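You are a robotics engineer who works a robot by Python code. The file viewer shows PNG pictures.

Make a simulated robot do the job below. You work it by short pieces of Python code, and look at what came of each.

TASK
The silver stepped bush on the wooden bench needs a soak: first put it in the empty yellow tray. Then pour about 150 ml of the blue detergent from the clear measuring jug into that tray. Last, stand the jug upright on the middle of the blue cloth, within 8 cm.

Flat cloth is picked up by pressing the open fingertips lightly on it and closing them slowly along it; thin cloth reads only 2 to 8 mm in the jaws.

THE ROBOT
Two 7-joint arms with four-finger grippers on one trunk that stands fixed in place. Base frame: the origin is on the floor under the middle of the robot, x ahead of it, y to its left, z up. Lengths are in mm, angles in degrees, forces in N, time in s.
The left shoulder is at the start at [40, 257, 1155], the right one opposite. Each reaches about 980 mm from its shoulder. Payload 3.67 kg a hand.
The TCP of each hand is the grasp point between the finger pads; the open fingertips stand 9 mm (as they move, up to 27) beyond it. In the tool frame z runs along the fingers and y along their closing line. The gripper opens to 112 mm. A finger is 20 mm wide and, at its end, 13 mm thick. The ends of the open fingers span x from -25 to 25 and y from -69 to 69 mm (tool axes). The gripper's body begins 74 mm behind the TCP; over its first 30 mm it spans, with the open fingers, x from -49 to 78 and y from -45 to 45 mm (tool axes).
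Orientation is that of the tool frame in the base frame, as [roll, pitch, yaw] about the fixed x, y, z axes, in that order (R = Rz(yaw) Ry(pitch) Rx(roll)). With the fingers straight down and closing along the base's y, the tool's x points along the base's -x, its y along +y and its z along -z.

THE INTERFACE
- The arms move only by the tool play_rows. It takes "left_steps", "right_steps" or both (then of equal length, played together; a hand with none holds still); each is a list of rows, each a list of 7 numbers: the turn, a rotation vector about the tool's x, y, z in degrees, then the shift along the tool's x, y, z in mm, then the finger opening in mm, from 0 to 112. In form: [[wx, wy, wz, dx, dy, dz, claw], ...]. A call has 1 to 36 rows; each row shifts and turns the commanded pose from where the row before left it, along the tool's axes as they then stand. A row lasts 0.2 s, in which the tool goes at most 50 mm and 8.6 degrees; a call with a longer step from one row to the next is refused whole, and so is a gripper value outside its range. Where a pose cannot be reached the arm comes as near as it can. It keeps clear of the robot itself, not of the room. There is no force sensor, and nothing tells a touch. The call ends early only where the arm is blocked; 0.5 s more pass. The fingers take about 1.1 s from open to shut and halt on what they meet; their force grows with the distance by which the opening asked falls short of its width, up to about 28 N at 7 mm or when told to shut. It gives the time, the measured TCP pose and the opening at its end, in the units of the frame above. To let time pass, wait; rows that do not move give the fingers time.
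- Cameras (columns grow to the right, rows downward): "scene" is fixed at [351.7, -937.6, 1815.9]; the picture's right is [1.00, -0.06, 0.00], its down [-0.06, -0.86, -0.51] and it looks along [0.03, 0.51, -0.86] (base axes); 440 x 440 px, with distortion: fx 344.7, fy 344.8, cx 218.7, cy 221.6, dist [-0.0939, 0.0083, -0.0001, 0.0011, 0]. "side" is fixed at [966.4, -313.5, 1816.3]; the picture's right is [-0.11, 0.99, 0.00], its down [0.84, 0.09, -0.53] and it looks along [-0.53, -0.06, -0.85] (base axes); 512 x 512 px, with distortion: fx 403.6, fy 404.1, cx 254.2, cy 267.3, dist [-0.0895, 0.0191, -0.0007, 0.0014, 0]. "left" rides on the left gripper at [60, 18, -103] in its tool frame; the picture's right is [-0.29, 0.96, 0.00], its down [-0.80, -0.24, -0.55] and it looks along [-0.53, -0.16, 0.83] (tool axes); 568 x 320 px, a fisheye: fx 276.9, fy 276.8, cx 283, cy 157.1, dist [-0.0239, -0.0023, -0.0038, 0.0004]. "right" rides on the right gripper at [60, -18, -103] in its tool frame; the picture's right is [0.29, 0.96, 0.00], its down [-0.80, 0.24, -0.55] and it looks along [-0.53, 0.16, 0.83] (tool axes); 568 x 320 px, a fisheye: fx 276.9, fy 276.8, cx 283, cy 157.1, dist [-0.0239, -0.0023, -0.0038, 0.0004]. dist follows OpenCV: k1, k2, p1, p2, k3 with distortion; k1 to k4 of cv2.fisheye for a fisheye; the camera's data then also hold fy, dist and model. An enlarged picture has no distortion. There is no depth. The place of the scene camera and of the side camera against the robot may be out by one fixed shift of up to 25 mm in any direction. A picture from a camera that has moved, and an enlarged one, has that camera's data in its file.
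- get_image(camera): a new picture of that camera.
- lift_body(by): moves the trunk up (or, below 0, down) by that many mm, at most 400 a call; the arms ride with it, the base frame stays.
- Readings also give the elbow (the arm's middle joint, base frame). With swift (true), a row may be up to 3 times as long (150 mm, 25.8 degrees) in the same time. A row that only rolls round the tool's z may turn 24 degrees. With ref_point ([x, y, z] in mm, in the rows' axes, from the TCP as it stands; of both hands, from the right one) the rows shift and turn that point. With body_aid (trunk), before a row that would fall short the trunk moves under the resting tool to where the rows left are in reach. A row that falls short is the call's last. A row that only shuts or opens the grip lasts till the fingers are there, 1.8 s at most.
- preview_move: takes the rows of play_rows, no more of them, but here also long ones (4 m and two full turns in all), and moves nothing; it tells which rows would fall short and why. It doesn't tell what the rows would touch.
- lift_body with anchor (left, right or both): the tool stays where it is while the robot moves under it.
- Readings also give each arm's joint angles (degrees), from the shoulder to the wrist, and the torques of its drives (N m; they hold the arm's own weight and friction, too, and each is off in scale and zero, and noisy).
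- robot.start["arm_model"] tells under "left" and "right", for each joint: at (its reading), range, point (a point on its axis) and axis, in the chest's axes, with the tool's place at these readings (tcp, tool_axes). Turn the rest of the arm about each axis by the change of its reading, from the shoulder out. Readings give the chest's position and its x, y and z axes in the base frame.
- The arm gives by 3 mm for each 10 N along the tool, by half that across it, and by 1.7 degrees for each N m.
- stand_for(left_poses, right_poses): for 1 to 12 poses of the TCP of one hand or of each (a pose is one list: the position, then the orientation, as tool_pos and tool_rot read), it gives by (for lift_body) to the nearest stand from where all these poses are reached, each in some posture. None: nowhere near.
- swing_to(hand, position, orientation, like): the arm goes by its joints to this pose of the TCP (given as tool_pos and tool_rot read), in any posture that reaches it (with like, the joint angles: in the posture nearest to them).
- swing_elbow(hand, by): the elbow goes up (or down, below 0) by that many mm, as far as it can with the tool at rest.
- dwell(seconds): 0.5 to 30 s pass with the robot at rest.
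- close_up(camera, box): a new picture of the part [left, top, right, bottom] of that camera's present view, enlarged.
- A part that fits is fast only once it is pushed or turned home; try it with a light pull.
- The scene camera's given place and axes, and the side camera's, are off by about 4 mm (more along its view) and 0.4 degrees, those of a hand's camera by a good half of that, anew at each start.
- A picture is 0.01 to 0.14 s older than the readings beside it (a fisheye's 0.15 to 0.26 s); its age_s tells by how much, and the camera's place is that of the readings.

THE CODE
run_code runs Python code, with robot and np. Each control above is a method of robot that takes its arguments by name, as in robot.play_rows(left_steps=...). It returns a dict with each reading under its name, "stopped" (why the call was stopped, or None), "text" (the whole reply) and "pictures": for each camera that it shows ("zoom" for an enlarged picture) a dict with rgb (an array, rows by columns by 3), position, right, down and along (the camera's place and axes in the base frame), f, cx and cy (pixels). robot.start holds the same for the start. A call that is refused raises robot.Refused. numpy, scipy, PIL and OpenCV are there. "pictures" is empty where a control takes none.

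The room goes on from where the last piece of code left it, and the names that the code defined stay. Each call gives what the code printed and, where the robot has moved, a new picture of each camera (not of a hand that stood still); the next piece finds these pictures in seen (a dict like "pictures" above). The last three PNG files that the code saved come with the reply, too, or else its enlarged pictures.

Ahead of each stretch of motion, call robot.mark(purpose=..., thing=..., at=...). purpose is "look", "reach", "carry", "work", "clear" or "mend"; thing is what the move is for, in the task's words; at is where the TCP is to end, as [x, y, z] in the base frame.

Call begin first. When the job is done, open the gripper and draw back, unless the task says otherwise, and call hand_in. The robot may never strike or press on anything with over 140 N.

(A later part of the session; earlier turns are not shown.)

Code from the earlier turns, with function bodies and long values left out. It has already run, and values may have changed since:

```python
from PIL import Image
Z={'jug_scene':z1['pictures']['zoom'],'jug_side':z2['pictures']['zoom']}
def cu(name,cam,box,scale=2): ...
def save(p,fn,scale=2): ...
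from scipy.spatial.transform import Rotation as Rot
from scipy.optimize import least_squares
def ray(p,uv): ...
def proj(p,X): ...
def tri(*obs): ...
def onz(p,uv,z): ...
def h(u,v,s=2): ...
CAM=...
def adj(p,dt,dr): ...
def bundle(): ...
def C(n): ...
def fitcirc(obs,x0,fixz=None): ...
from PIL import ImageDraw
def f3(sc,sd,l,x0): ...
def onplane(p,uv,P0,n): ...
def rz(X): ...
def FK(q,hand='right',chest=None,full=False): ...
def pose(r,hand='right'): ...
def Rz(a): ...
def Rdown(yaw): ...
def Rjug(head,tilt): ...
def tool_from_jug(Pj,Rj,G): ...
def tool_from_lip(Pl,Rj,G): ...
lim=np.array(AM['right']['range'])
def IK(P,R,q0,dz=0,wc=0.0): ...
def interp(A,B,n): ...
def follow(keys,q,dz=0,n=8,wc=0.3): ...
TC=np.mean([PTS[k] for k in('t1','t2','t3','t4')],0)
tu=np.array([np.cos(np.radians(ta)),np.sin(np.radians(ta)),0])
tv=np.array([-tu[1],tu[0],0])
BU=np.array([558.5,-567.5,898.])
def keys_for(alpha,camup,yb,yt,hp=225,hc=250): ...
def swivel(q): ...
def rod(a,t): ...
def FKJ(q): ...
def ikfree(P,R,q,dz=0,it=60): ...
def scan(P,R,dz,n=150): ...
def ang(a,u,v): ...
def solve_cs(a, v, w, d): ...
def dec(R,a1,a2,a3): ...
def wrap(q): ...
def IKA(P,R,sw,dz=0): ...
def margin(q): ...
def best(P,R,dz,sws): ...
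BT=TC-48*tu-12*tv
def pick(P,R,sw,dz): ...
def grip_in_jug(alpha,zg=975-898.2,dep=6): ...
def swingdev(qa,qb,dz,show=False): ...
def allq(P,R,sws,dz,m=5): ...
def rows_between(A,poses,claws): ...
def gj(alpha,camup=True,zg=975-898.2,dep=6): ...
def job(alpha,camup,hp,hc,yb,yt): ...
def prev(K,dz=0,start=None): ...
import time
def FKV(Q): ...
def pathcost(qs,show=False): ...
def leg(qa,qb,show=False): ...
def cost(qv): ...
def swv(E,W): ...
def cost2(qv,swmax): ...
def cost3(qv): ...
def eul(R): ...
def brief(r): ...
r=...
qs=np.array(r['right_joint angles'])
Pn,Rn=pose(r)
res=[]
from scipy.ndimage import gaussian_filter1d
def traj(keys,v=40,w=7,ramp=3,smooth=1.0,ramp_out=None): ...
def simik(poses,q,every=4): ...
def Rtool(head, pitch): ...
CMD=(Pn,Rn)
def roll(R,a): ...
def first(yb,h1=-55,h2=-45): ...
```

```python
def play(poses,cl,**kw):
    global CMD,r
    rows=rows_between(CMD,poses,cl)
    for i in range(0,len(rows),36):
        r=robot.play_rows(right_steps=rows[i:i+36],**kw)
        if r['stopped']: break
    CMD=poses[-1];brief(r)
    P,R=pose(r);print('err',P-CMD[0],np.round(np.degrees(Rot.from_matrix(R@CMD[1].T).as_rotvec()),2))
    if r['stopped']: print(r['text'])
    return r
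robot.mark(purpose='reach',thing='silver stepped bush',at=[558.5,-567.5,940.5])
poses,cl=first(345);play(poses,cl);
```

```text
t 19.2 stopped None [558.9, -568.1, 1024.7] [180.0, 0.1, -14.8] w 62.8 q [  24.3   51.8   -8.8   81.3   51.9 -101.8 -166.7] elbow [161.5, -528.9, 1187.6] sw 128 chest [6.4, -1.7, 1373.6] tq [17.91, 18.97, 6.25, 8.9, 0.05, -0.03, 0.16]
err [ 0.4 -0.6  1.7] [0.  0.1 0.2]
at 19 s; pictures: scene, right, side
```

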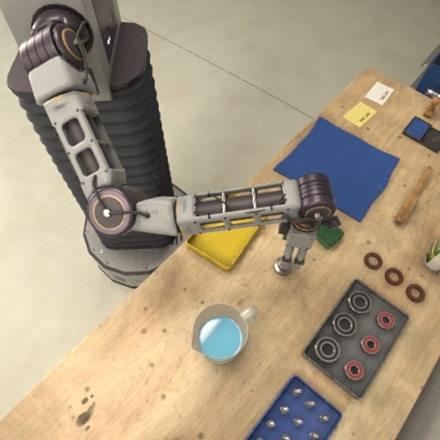

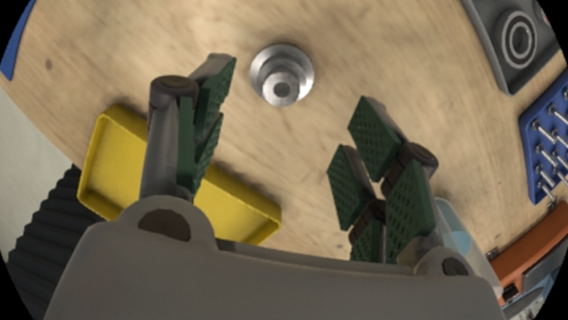

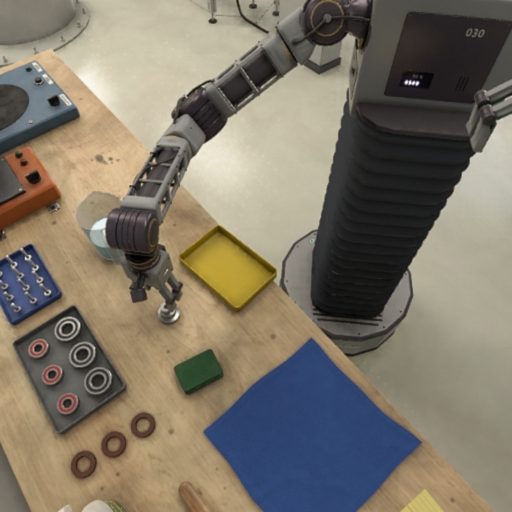

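```python
cu('r4','right',[235,25,335,125]);cu('s4','scene',[260,215,335,290]);cu('d4','side',[115,245,205,335])
CAM.update(s4='scene',d4='side')
def draw(p,curves,fn,scale=2,col=(255,0,0)):
    im=Image.fromarray(p['rgb']).resize((int(p['rgb'].shape[1]*scale),int(p['rgb'].shape[0]*scale)),Image.BICUBIC);d=ImageDraw.Draw(im)
    for c in curves:
        uv=(proj(p,np.array(c,float))+.5)*scale-.5
        for u,v in uv: d.ellipse([u-1.3,v-1.3,u+1.3,v+1.3],fill=col)
    im.save(fn)
def circ(c,rad,R=np.eye(3),n=60):
    a=np.linspace(0,2*np.pi,n,endpoint=False);return np.array(c)+(R@np.stack([rad*np.cos(a),rad*np.sin(a),0*a])).T
def bushc(B): return [circ(B+[0,0,46],13.1),circ(B+[0,0,30],18.7),circ(B+[0,0,12],26)]
def tipz(w): return -78+np.sqrt(56**2-(w/2-15)**2)+49
def padc(P,R,w):
    out=[]
    for sy in(-1,1):
        for x0,x1 in((-25,-5),(5,25)):
            t=tipz(w);pts=[[x,sy*w/2,t] for x in np.linspace(x0,x1,8)]+[[x,sy*w/2,z] for x in(x0,x1) for z in np.linspace(t-46,t,10)]
            out.append(P+np.array(pts)@R.T)
    return out
P,R=pose(r)
draw(Z['r4'],bushc(BU),'a.png');draw(C('s4'),bushc(BU)+padc(P,R,62.8),'b.png',2.3);draw(C('d4'),bushc(BU)+padc(P,R,62.8),'c.png')
```

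```text
at 19 s; pictures: a.png, b.png, c.png
```

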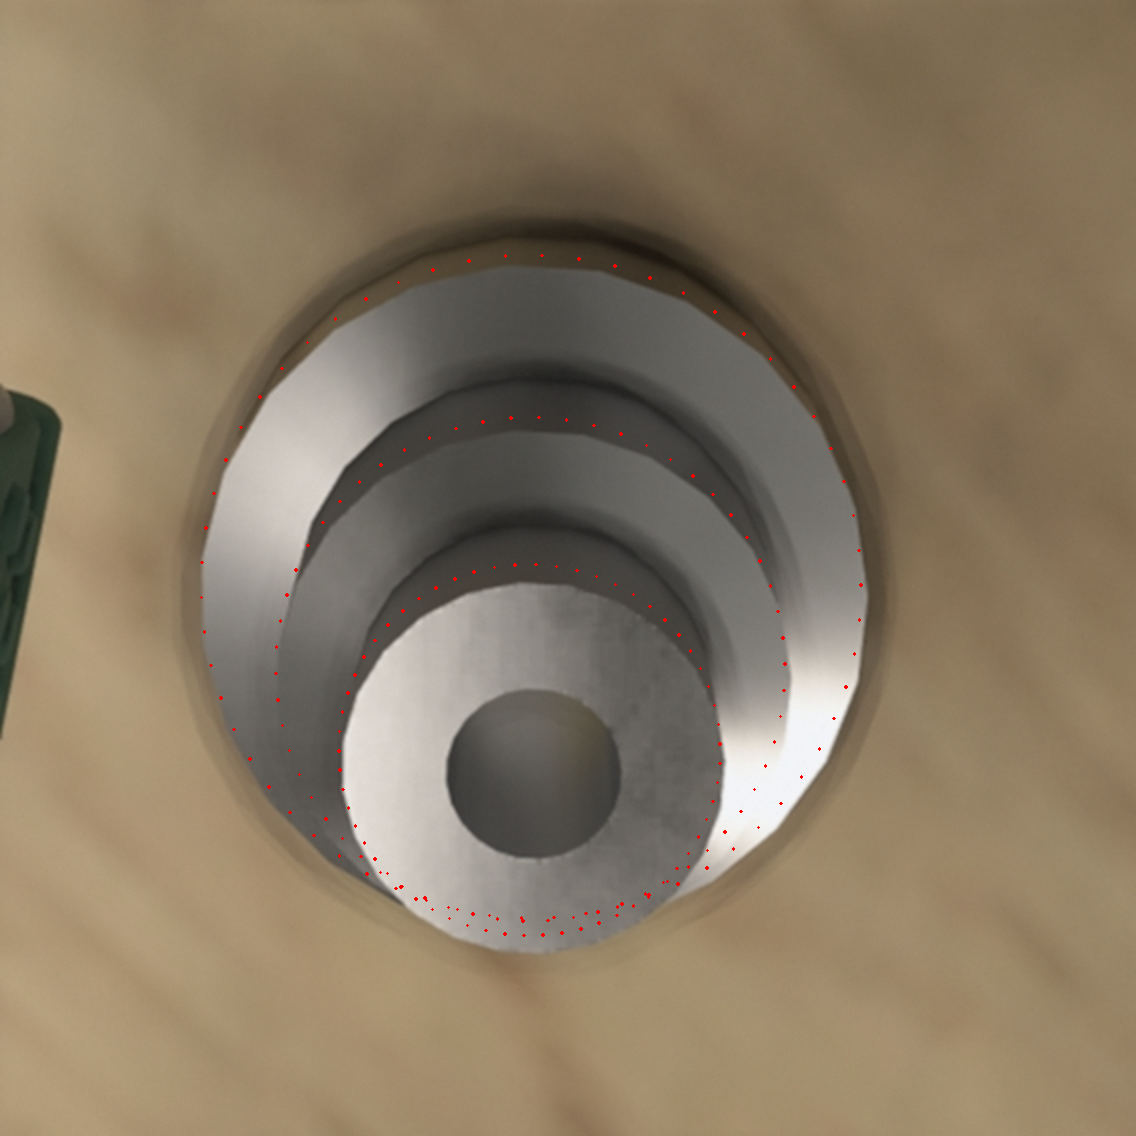

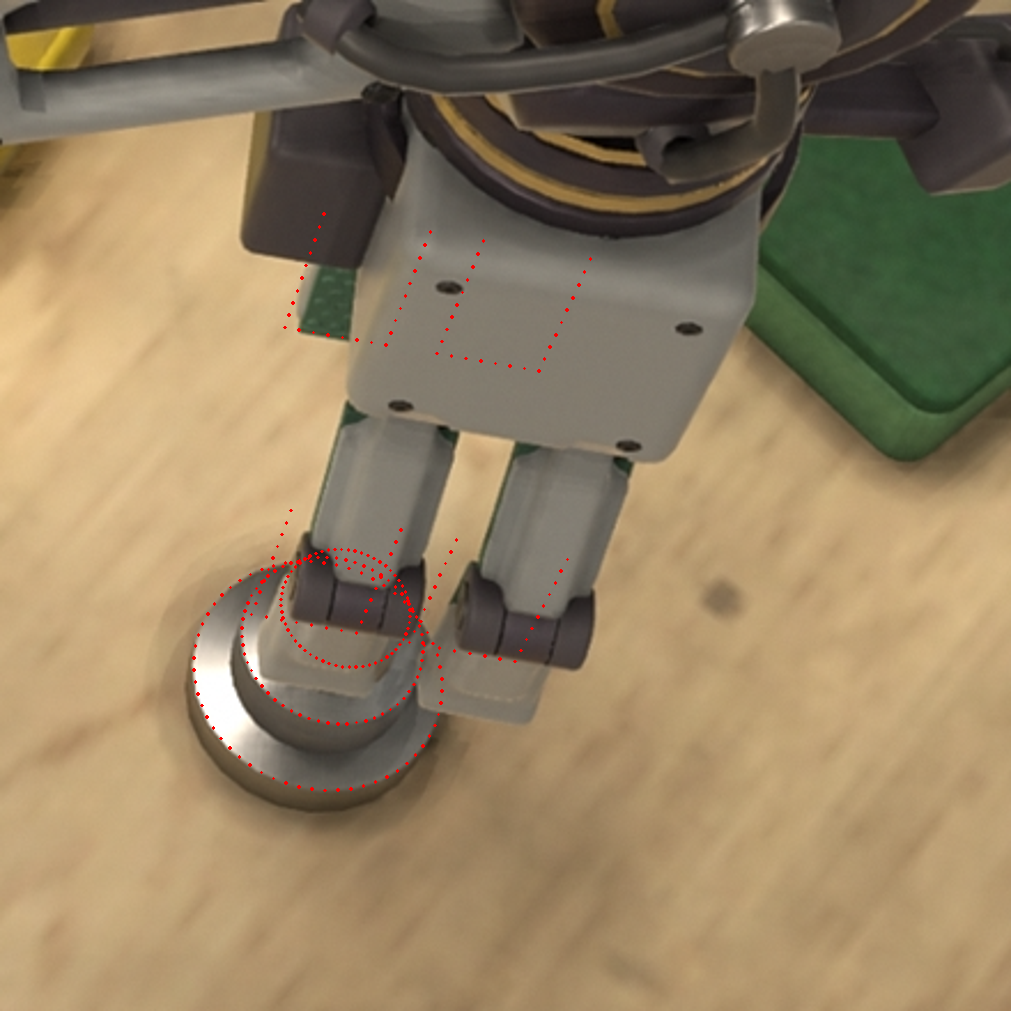

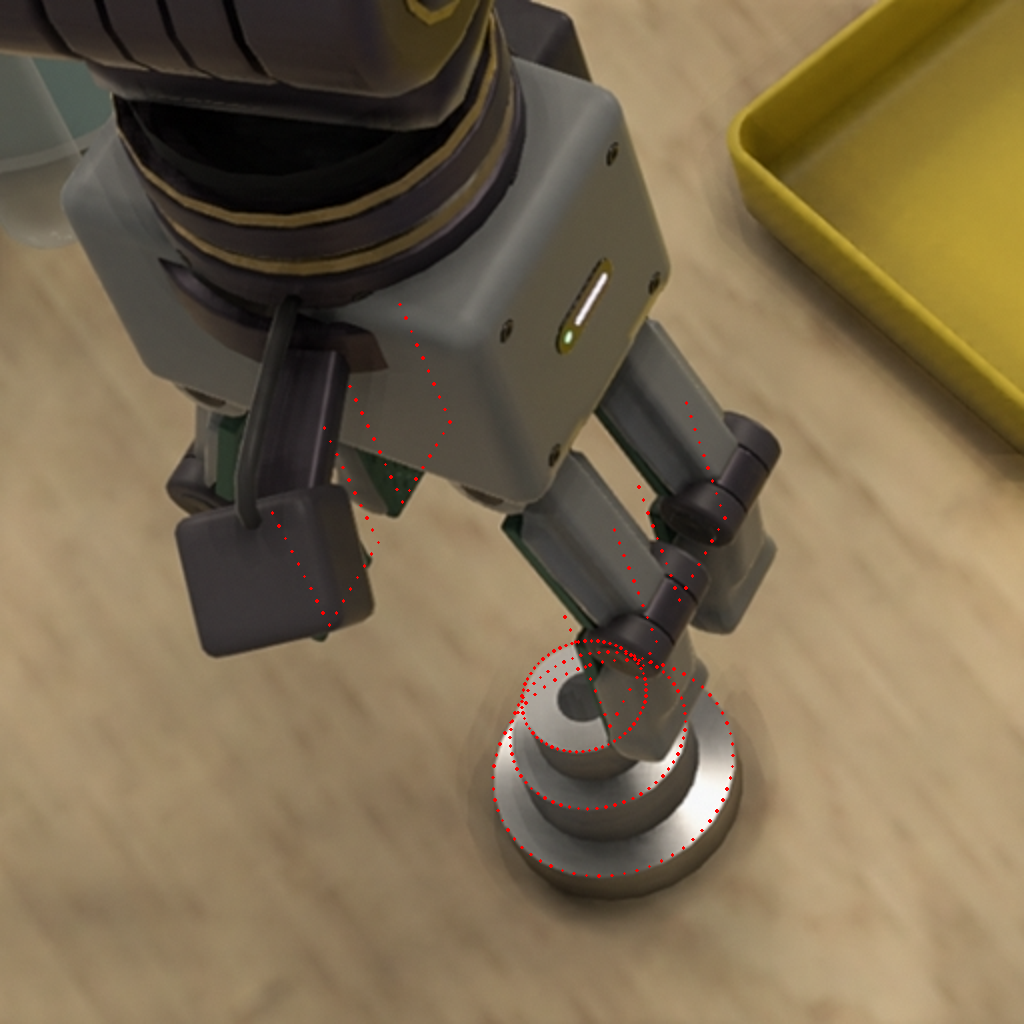

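```python
Pb=np.array([556.3,-567.0,940.3])
robot.mark(purpose='reach',thing='silver stepped bush',at=Pb.tolist())
poses,cl=traj([(*CMD,62),(Pb,Rdown(337),58)],v=22,w=5,ramp=2,ramp_out=4)
poses+=[poses[-1]];cl=np.r_[cl,20]
play(poses,cl)
cu('r5','right',[190,60,390,260]);save(Z['r5'],'a.png',1.5)
```

```text
t 21.3 stopped None [557.7, -564.9, 940.6] [-180.0, 0.0, -22.8] w 31.0 q [  22.3   51.9  -16.1   76.    53.5  -90.8 -158.5] elbow [154.1, -529.2, 1178.0] sw 122 chest [5.8, -2.5, 1373.8] tq [18.12, 17.4, 5.27, 7.6, 0.24, -0.21, 0.09]
err [1.4 2.1 0.3] [ 0.  -0.   0.2]
at 21 s; pictures: scene, right, side, a.png
```

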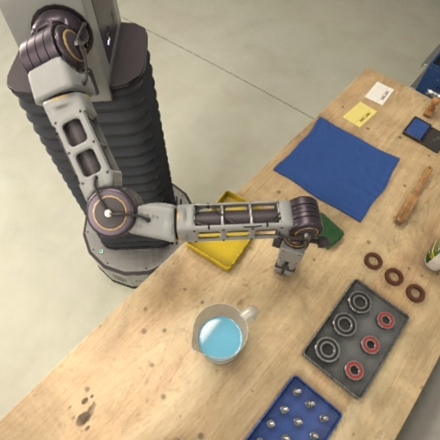

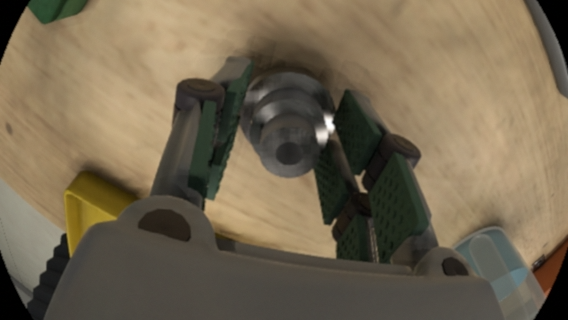

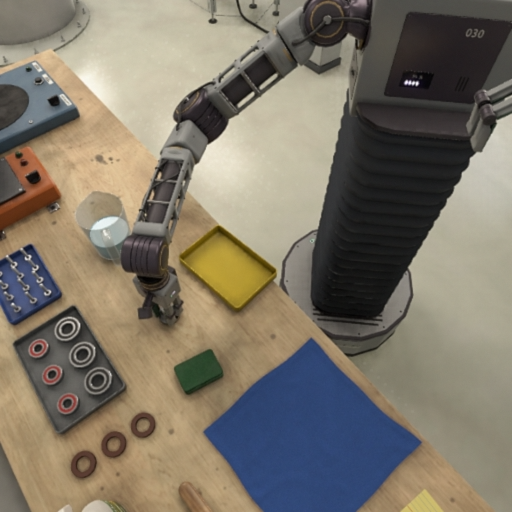

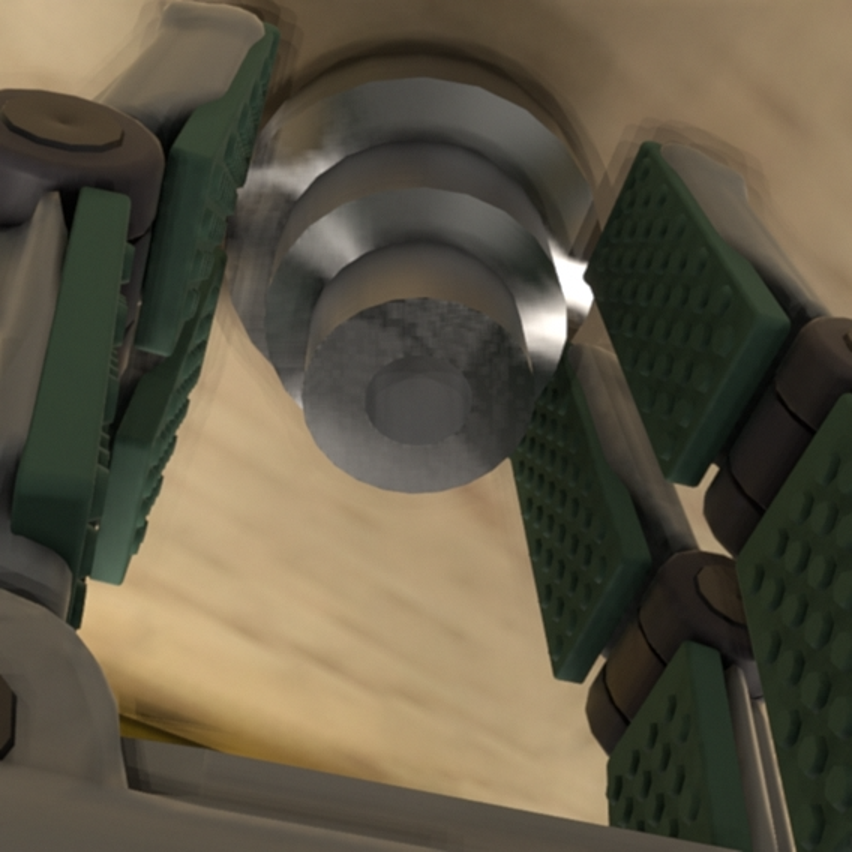

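```python
time.sleep(0.4)
g=robot.get_image(camera='right');print(g['text'],g['pictures']['right']['age_s'])
cu('r5','right',[190,60,390,260]);save(Z['r5'],'a.png',1.5)
cu('d5','side',[128,275,208,355]);save(Z['d5'],'b.png',1.5)
```

```text
taken 0.256
at 21 s; pictures: a.png, b.png
```

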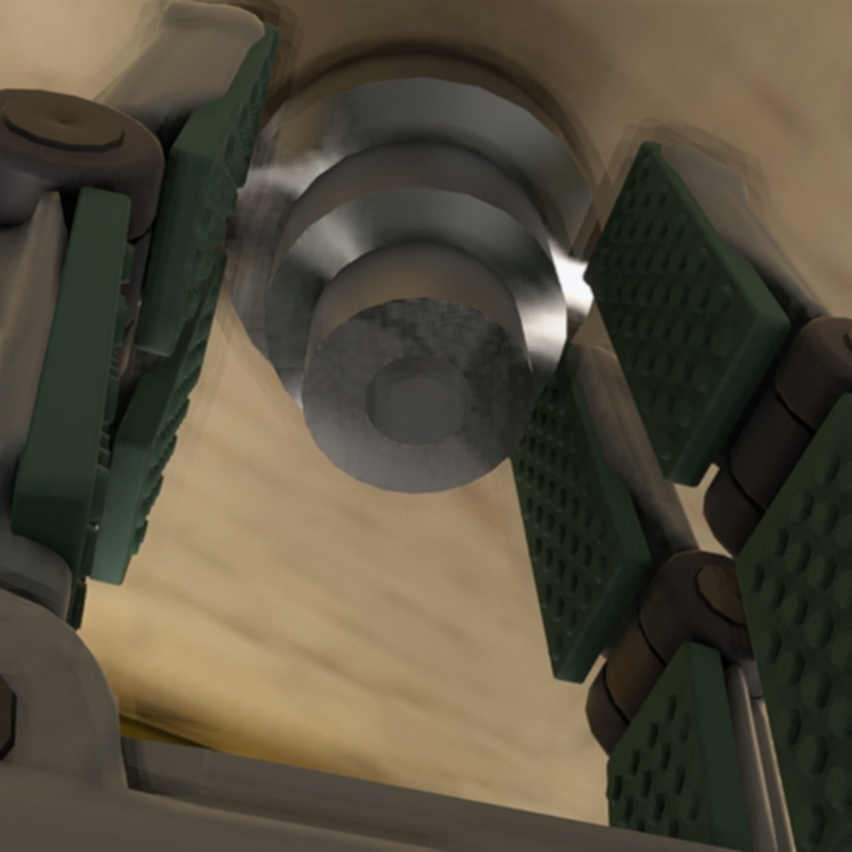

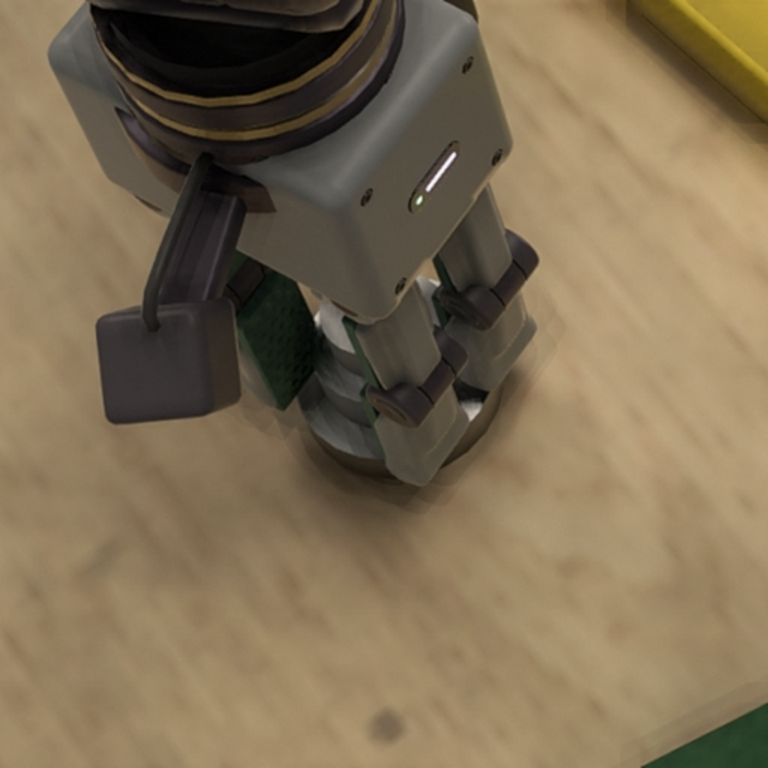

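```python
r=robot.dwell(seconds=0.5);brief(r);P,R=pose(r)
cu('r5','right',[190,60,390,260]);cu('d5','side',[128,275,208,355]);CAM['d5']='side'
draw(Z['r5'],padc(P,R,r['right_gripper_width'])+bushc(BU),'a.png',1.5);draw(C('d5'),padc(P,R,r['right_gripper_width'])+bushc(BU),'b.png',1.5)
```

```text
t 21.8 stopped None [557.8, -564.9, 940.6] [-180.0, 0.0, -22.9] w 31.0 q [  22.3   51.9  -16.1   76.    53.5  -90.8 -158.5] elbow [154.1, -529.2, 1178.0] sw 122 chest [5.9, -2.6, 1373.8] tq [17.71, 17.58, 5.46, 7.7, 0.18, -0.01, 0.11]
at 22 s; pictures: scene, side, a.png, b.png
```

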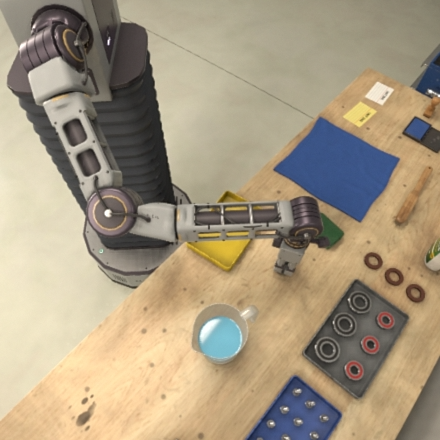

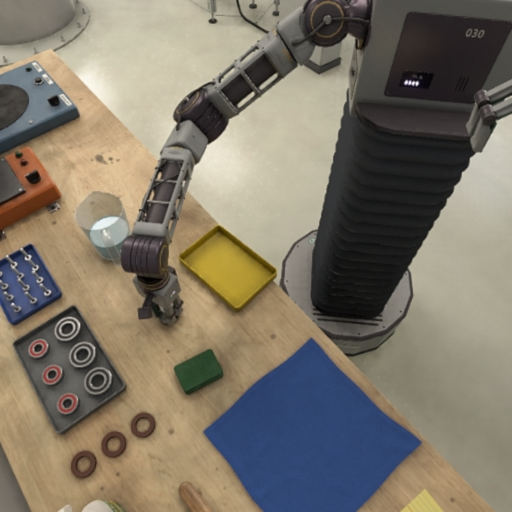

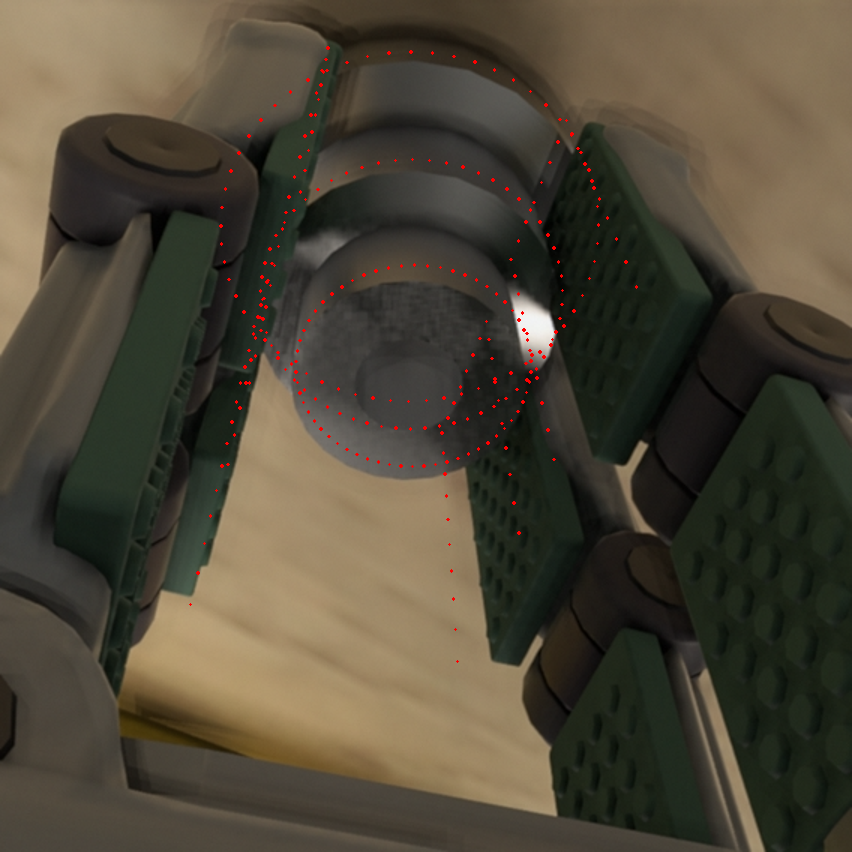

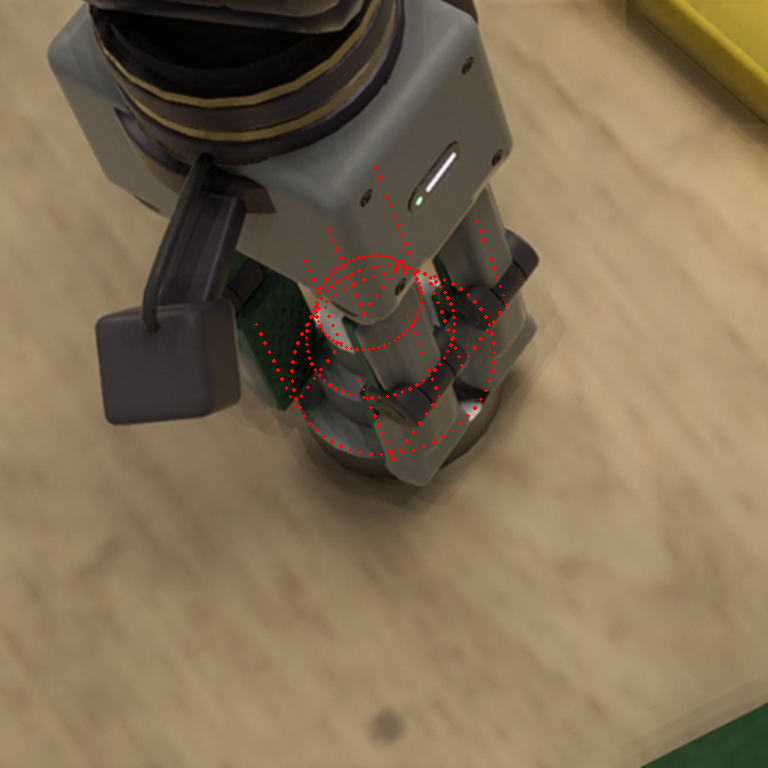

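```python
Pt=np.array([BT[0]-1.5,BT[1],942.3])
robot.mark(purpose='carry',thing='silver stepped bush',at=Pt.tolist())
poses,cl=traj([(*CMD,20),(Pb+[-5,3,68],Rdown(336),20),(Pt+[5,-3,62],Rdown(324),20),(Pt+[0,0,15],Rdown(323),20,20),(Pt,Rdown(323),20,8)],v=30,w=5,ramp=3,ramp_out=2,smooth=0.8)
print(np.round([p[0] for p in poses]))
print(robot.preview_move(right_steps=rows_between(CMD,poses,cl))['text'])
play(poses,cl)
cu('r6','right',[190,60,390,260]);cu('d6','side',[170,200,285,315]);CAM['d6']='side'
P,R=pose(r);draw(Z['r6'],padc(P,R,31)+bushc(P-[0,0,42.6]),'a.png',1.5);draw(C('d6'),bushc(P-[0,0,42.6]),'b.png',2)
```

```text
[[ 556. -567.  945.]
 [ 555. -566.  960.]
 [ 551. -564.  982.]
 [ 541. -559. 1001.]
 [ 519. -549. 1007.]
 [ 493. -537. 1007.]
 [ 466. -524. 1006.]
 [ 440. -512. 1005.]
 [ 415. -500. 1003.]
 [ 399. -493.  994.]
 [ 393. -490.  978.]
 [ 391. -489.  962.]
 [ 390. -488.  951.]
 [ 390. -488.  944.]
 [ 390. -488.  942.]]
every row is in reach
t 25.2 stopped None [389.5, -488.2, 943.0] [180.0, -0.1, -36.8] w 19.7 q [ -24.3   56.    12.4  114.3   55.4  -89.4 -129.8] elbow [-8.8, -555.3, 1187.9] sw 112 chest [5.2, -2.7, 1373.6] tq [7.56, 16.49, 6.33, 8.08, 0.04, -0.01, 0.15]
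err [-0.7 -0.   0.7] [-0.1 -0.1  0.2]
at 25 s; pictures: scene, right, side, a.png, b.png
```

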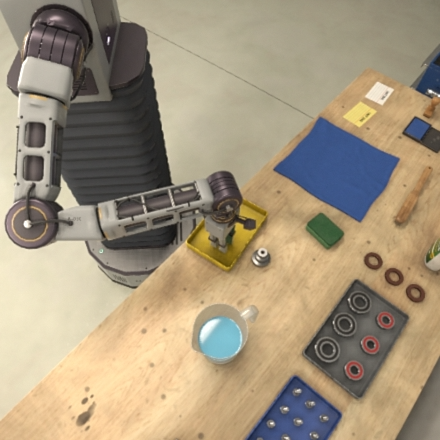

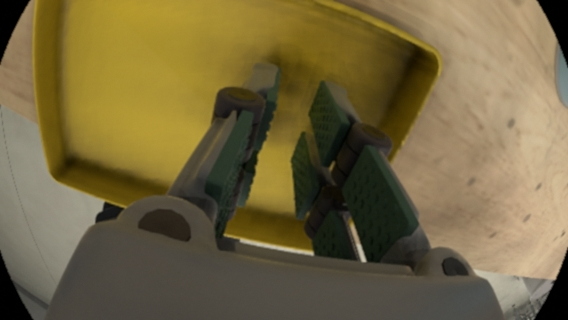

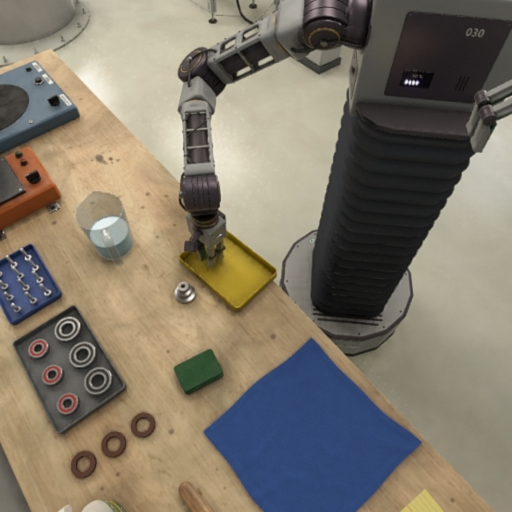

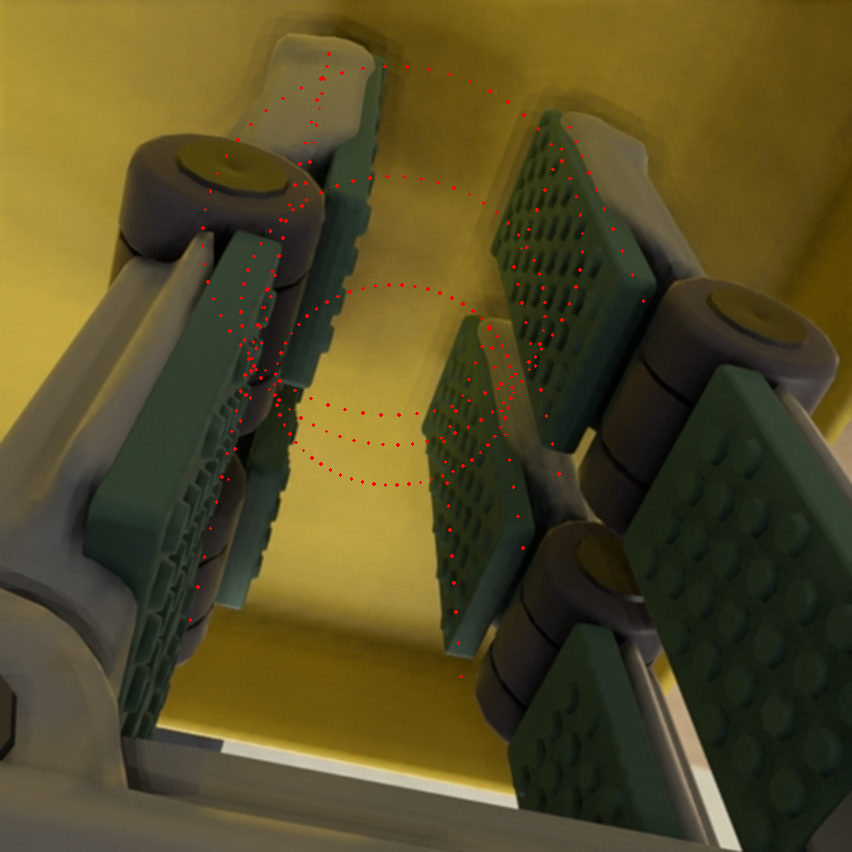

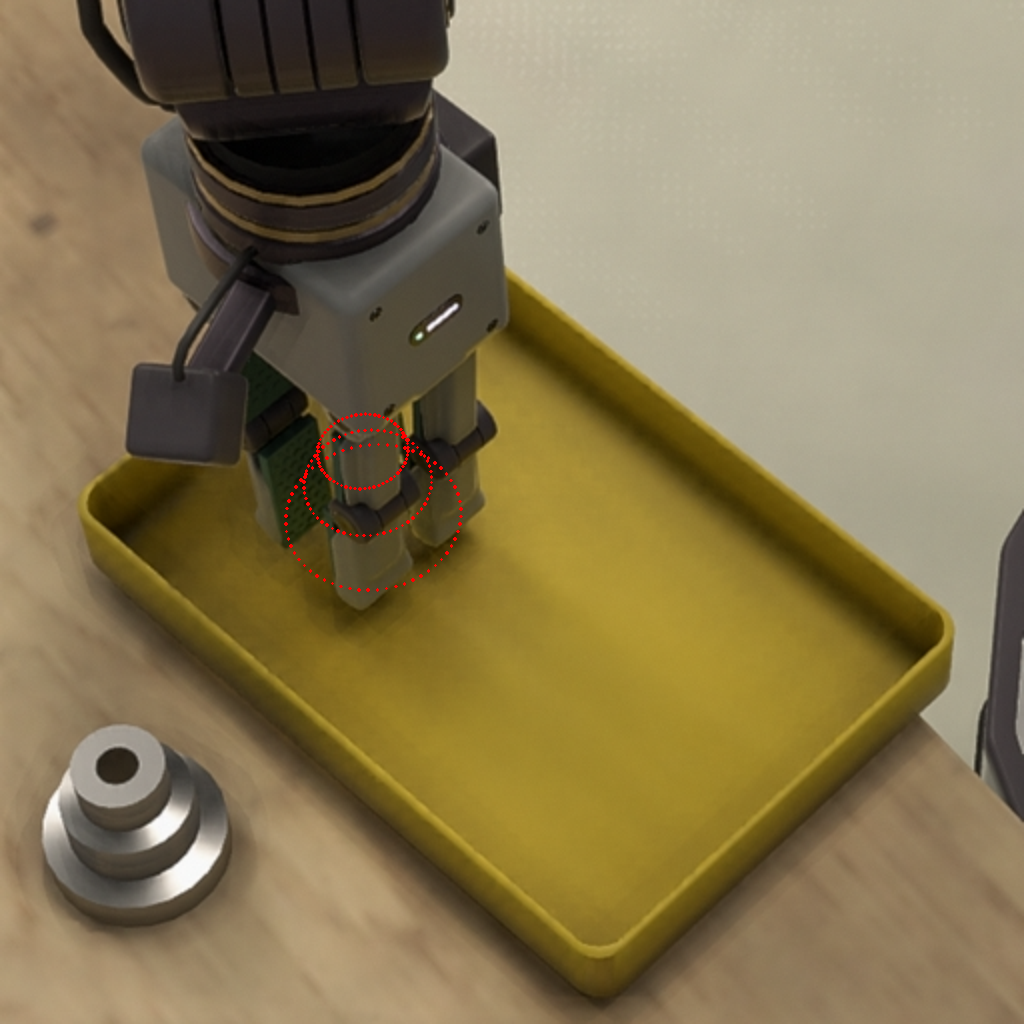

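```python
print([repr(float(c)) for c in cl])
cu('s7','scene',[228,224,296,292]);cu('d7','side',[145,253,225,333]);CAM.update(s7='scene',d7='side')
save(Z['s7'],'a.png',2);save(Z['d7'],'b.png',2)
```

```text
['20.000000000000004', '20.000000000000004', '20.000000000000004', '20.000000000000004', '20.000000000000004', '20.000000000000004', '20.000000000000004', '20.000000000000004', '20.000000000000004', '20.000000000000004', '20.000000000000004', '20.000000000000004', '20.000000000000004', '20.000000000000004', '20.000000000000004']
at 25 s; pictures: a.png, b.png
```

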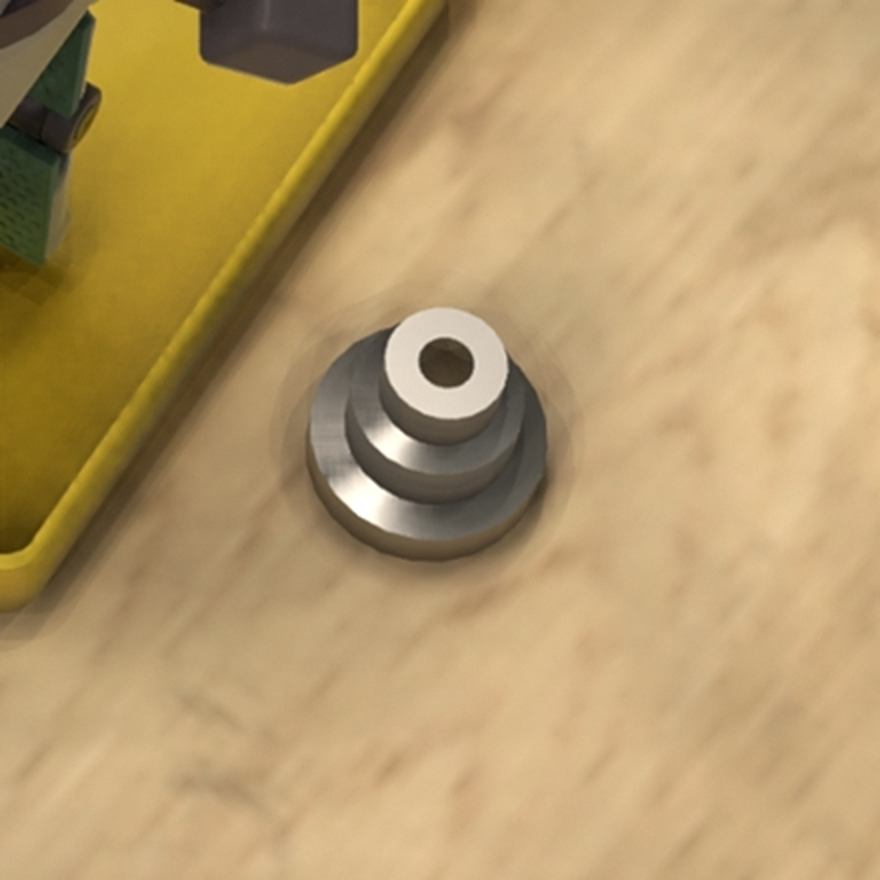

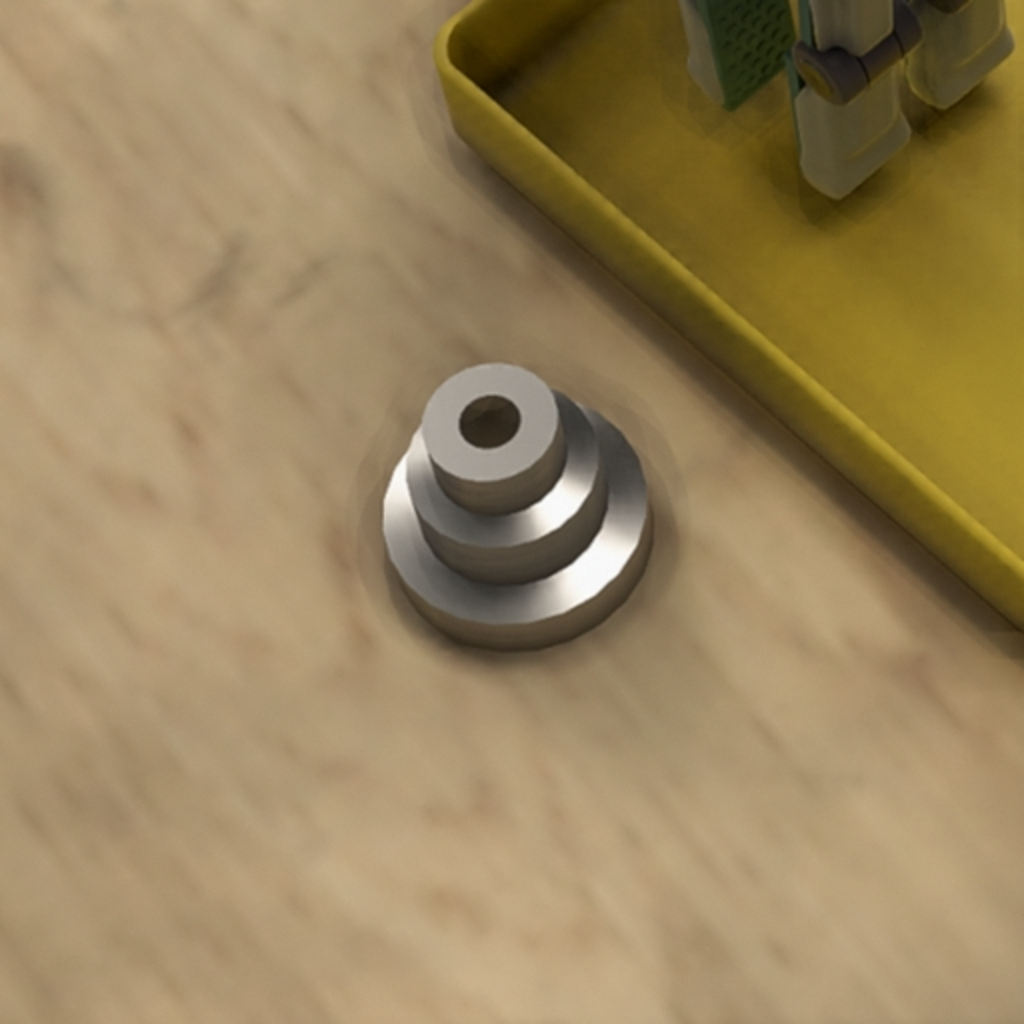

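```python
X,e=tri((C('s7'),h(446,362)),(C('d7'),h(490,421)));print(X,e)
B2=np.r_[X[:2],898.];print('tray coords',(B2-TC)@tu,(B2-TC)@tv)
Pb=np.r_[B2[:2]+[-2.2,0],938.6]
robot.mark(purpose='mend',thing='silver stepped bush',at=Pb.tolist())
poses,cl=traj([(*CMD,20),(CMD[0]+[5,-2,58],Rdown(323),45),(Pb+[-2,1,62],Rdown(323),60),(Pb+[0,0,25],Rdown(323),60,22),(Pb,Rdown(323),60,14)],v=32,w=5,ramp=2,ramp_out=2,smooth=0.7)
cl=np.minimum(60,np.round(20+9*np.arange(1,len(poses)+1)))
print(np.round([p[0] for p in poses]),cl)
poses+=[poses[-1]]*2;cl=np.r_[cl,60,0]
play(poses,cl)
poses=[(Pb+[0,0,z],Rdown(323)) for z in (0,3,8,12,12,12,12)]
play(poses,[0]*7)
cu('r8','right',[190,60,390,260]);P,R=pose(r)
draw(Z['r8'],bushc(np.r_[P[:2],P[2]-41]),'a.png',1.5)
```

```text
[ 498.6 -538.5  943.9] [0.0, 0.0]
tray coords -23.37442148263864 -127.54761129947045
[[ 391. -488.  950.]
 [ 394. -490.  972.]
 [ 404. -495.  993.]
 [ 427. -505. 1000.]
 [ 454. -518. 1000.]
 [ 479. -530.  998.]
 [ 493. -537.  987.]
 [ 496. -538.  969.]
 [ 496. -538.  953.]
 [ 496. -538.  942.]
 [ 496. -538.  939.]] [29 38 47 56 60 60 60 60 60 60 60]
t 28.5 stopped None [497.6, -538.5, 940.2] [-179.7, -0.3, -36.8] w 31.8 q [   5.8   57.1   -8.    91.7   57.   -89.4 -137.5] elbow [92.5, -546.7, 1184.4] sw 115 chest [6.0, -2.1, 1372.1] tq [13.43, 18.64, 5.63, 6.17, 0.05, -0.11, 0.14]
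err [ 1.2 -0.   1.6] [ 0.1 -0.4  0.2]
t 30.0 stopped None [497.8, -537.9, 949.8] [-179.6, -0.2, -36.8] w 31.8 q [   5.6   57.7   -7.3   92.8   57.8  -90.3 -136.9] elbow [92.0, -553.0, 1184.8] sw 115 chest [5.7, -2.7, 1372.5] tq [15.53, 20.76, 7.56, 8.42, 0.08, -0.04, 0.16]
err [ 1.4  0.6 -0.8] [ 0.2 -0.4  0.2]
at 30 s; pictures: scene, right, side, a.png
```

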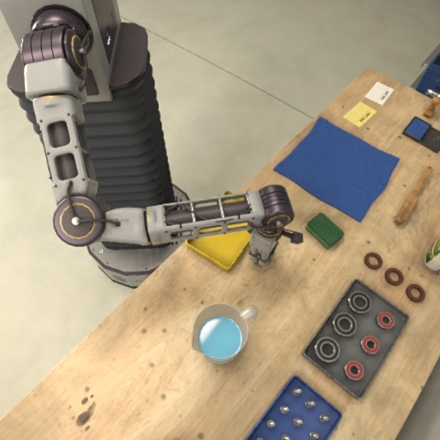

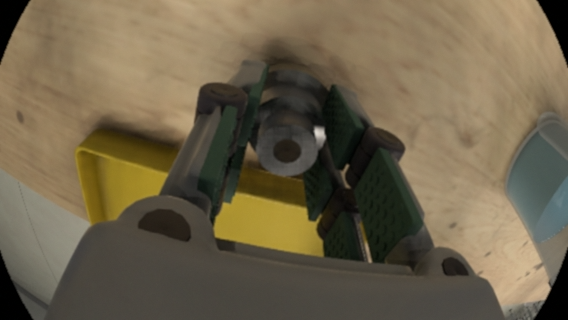

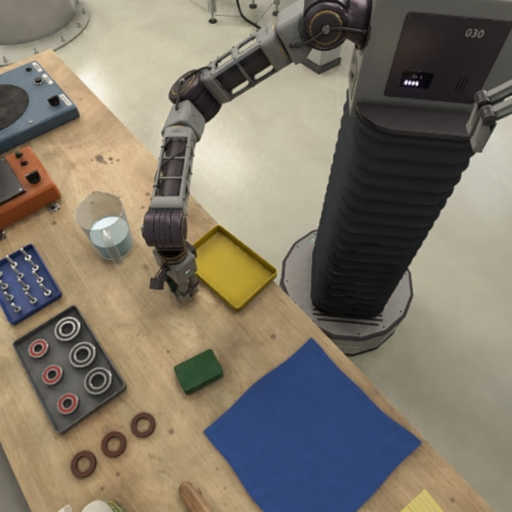

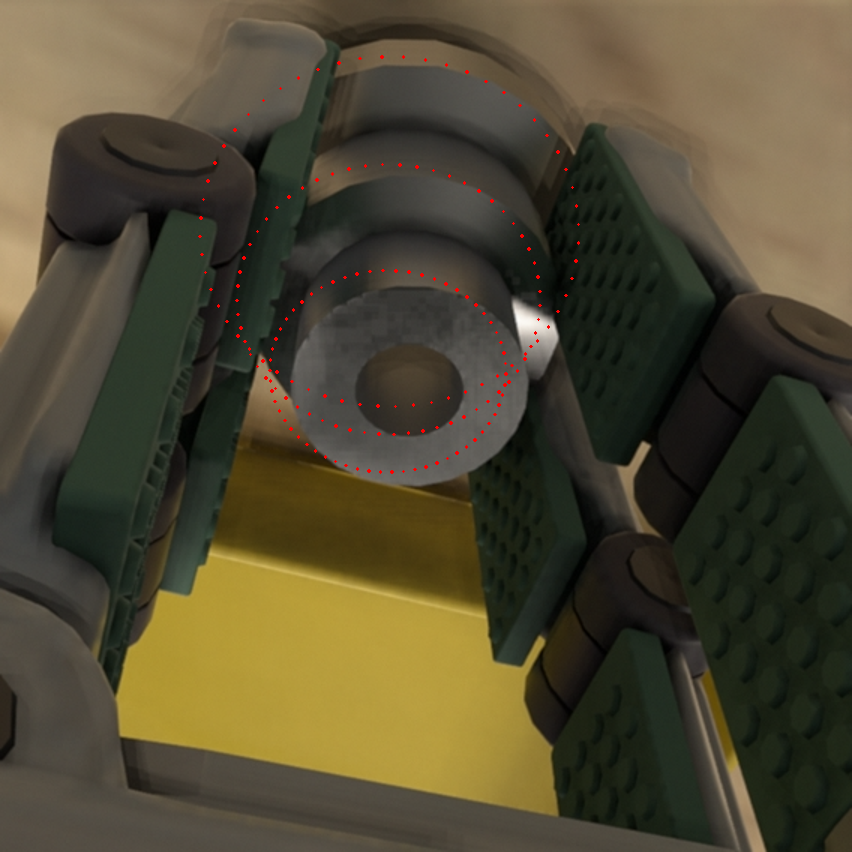

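```python
Pt=np.array([BT[0]-1.5,BT[1],941.3])
robot.mark(purpose='carry',thing='silver stepped bush',at=Pt.tolist())
poses,cl=traj([(*CMD,0),(Pb+[0,0,49],Rdown(323),0),(Pt+[4,-2,46],Rdown(323),0),(Pt+[0,0,12],Rdown(323),0,14),(Pt,Rdown(323),0,6)],v=18,w=5,ramp=3,ramp_out=2,smooth=0.6)
print(np.round([p[0] for p in poses]))
play(poses,[0]*len(poses))
cu('r9','right',[190,60,390,260]);P,R=pose(r);cu('d9','side',[170,200,285,315]);CAM['d9']='side'
draw(Z['r9'],bushc(np.r_[P[:2],P[2]-41]),'a.png',1.5);draw(C('d9'),bushc(np.r_[BT[:2],901]),'b.png',2)
```

```text
[[ 496. -538.  953.]
 [ 496. -538.  962.]
 [ 496. -538.  975.]
 [ 490. -535.  985.]
 [ 476. -529.  987.]
 [ 461. -522.  987.]
 [ 446. -514.  987.]
 [ 430. -507.  987.]
 [ 415. -500.  987.]
 [ 401. -493.  986.]
 [ 394. -490.  978.]
 [ 392. -489.  965.]
 [ 390. -488.  954.]
 [ 390. -488.  947.]
 [ 390. -488.  943.]
 [ 390. -488.  941.]]
t 33.4 stopped None [391.3, -487.5, 944.8] [-179.9, 0.1, -36.8] w 31.8 q [ -24.4   57.8   11.9  114.1   57.1  -88.4 -129. ] elbow [-5.2, -557.7, 1195.4] sw 110 chest [4.9, -1.7, 1374.7] tq [7.79, 16.21, 5.06, 5.7, 0.1, 0.6, 0.13]
err [1.1 0.7 3.5] [0.1 0.  0.2]
at 33 s; pictures: scene, right, side, a.png, b.png
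```

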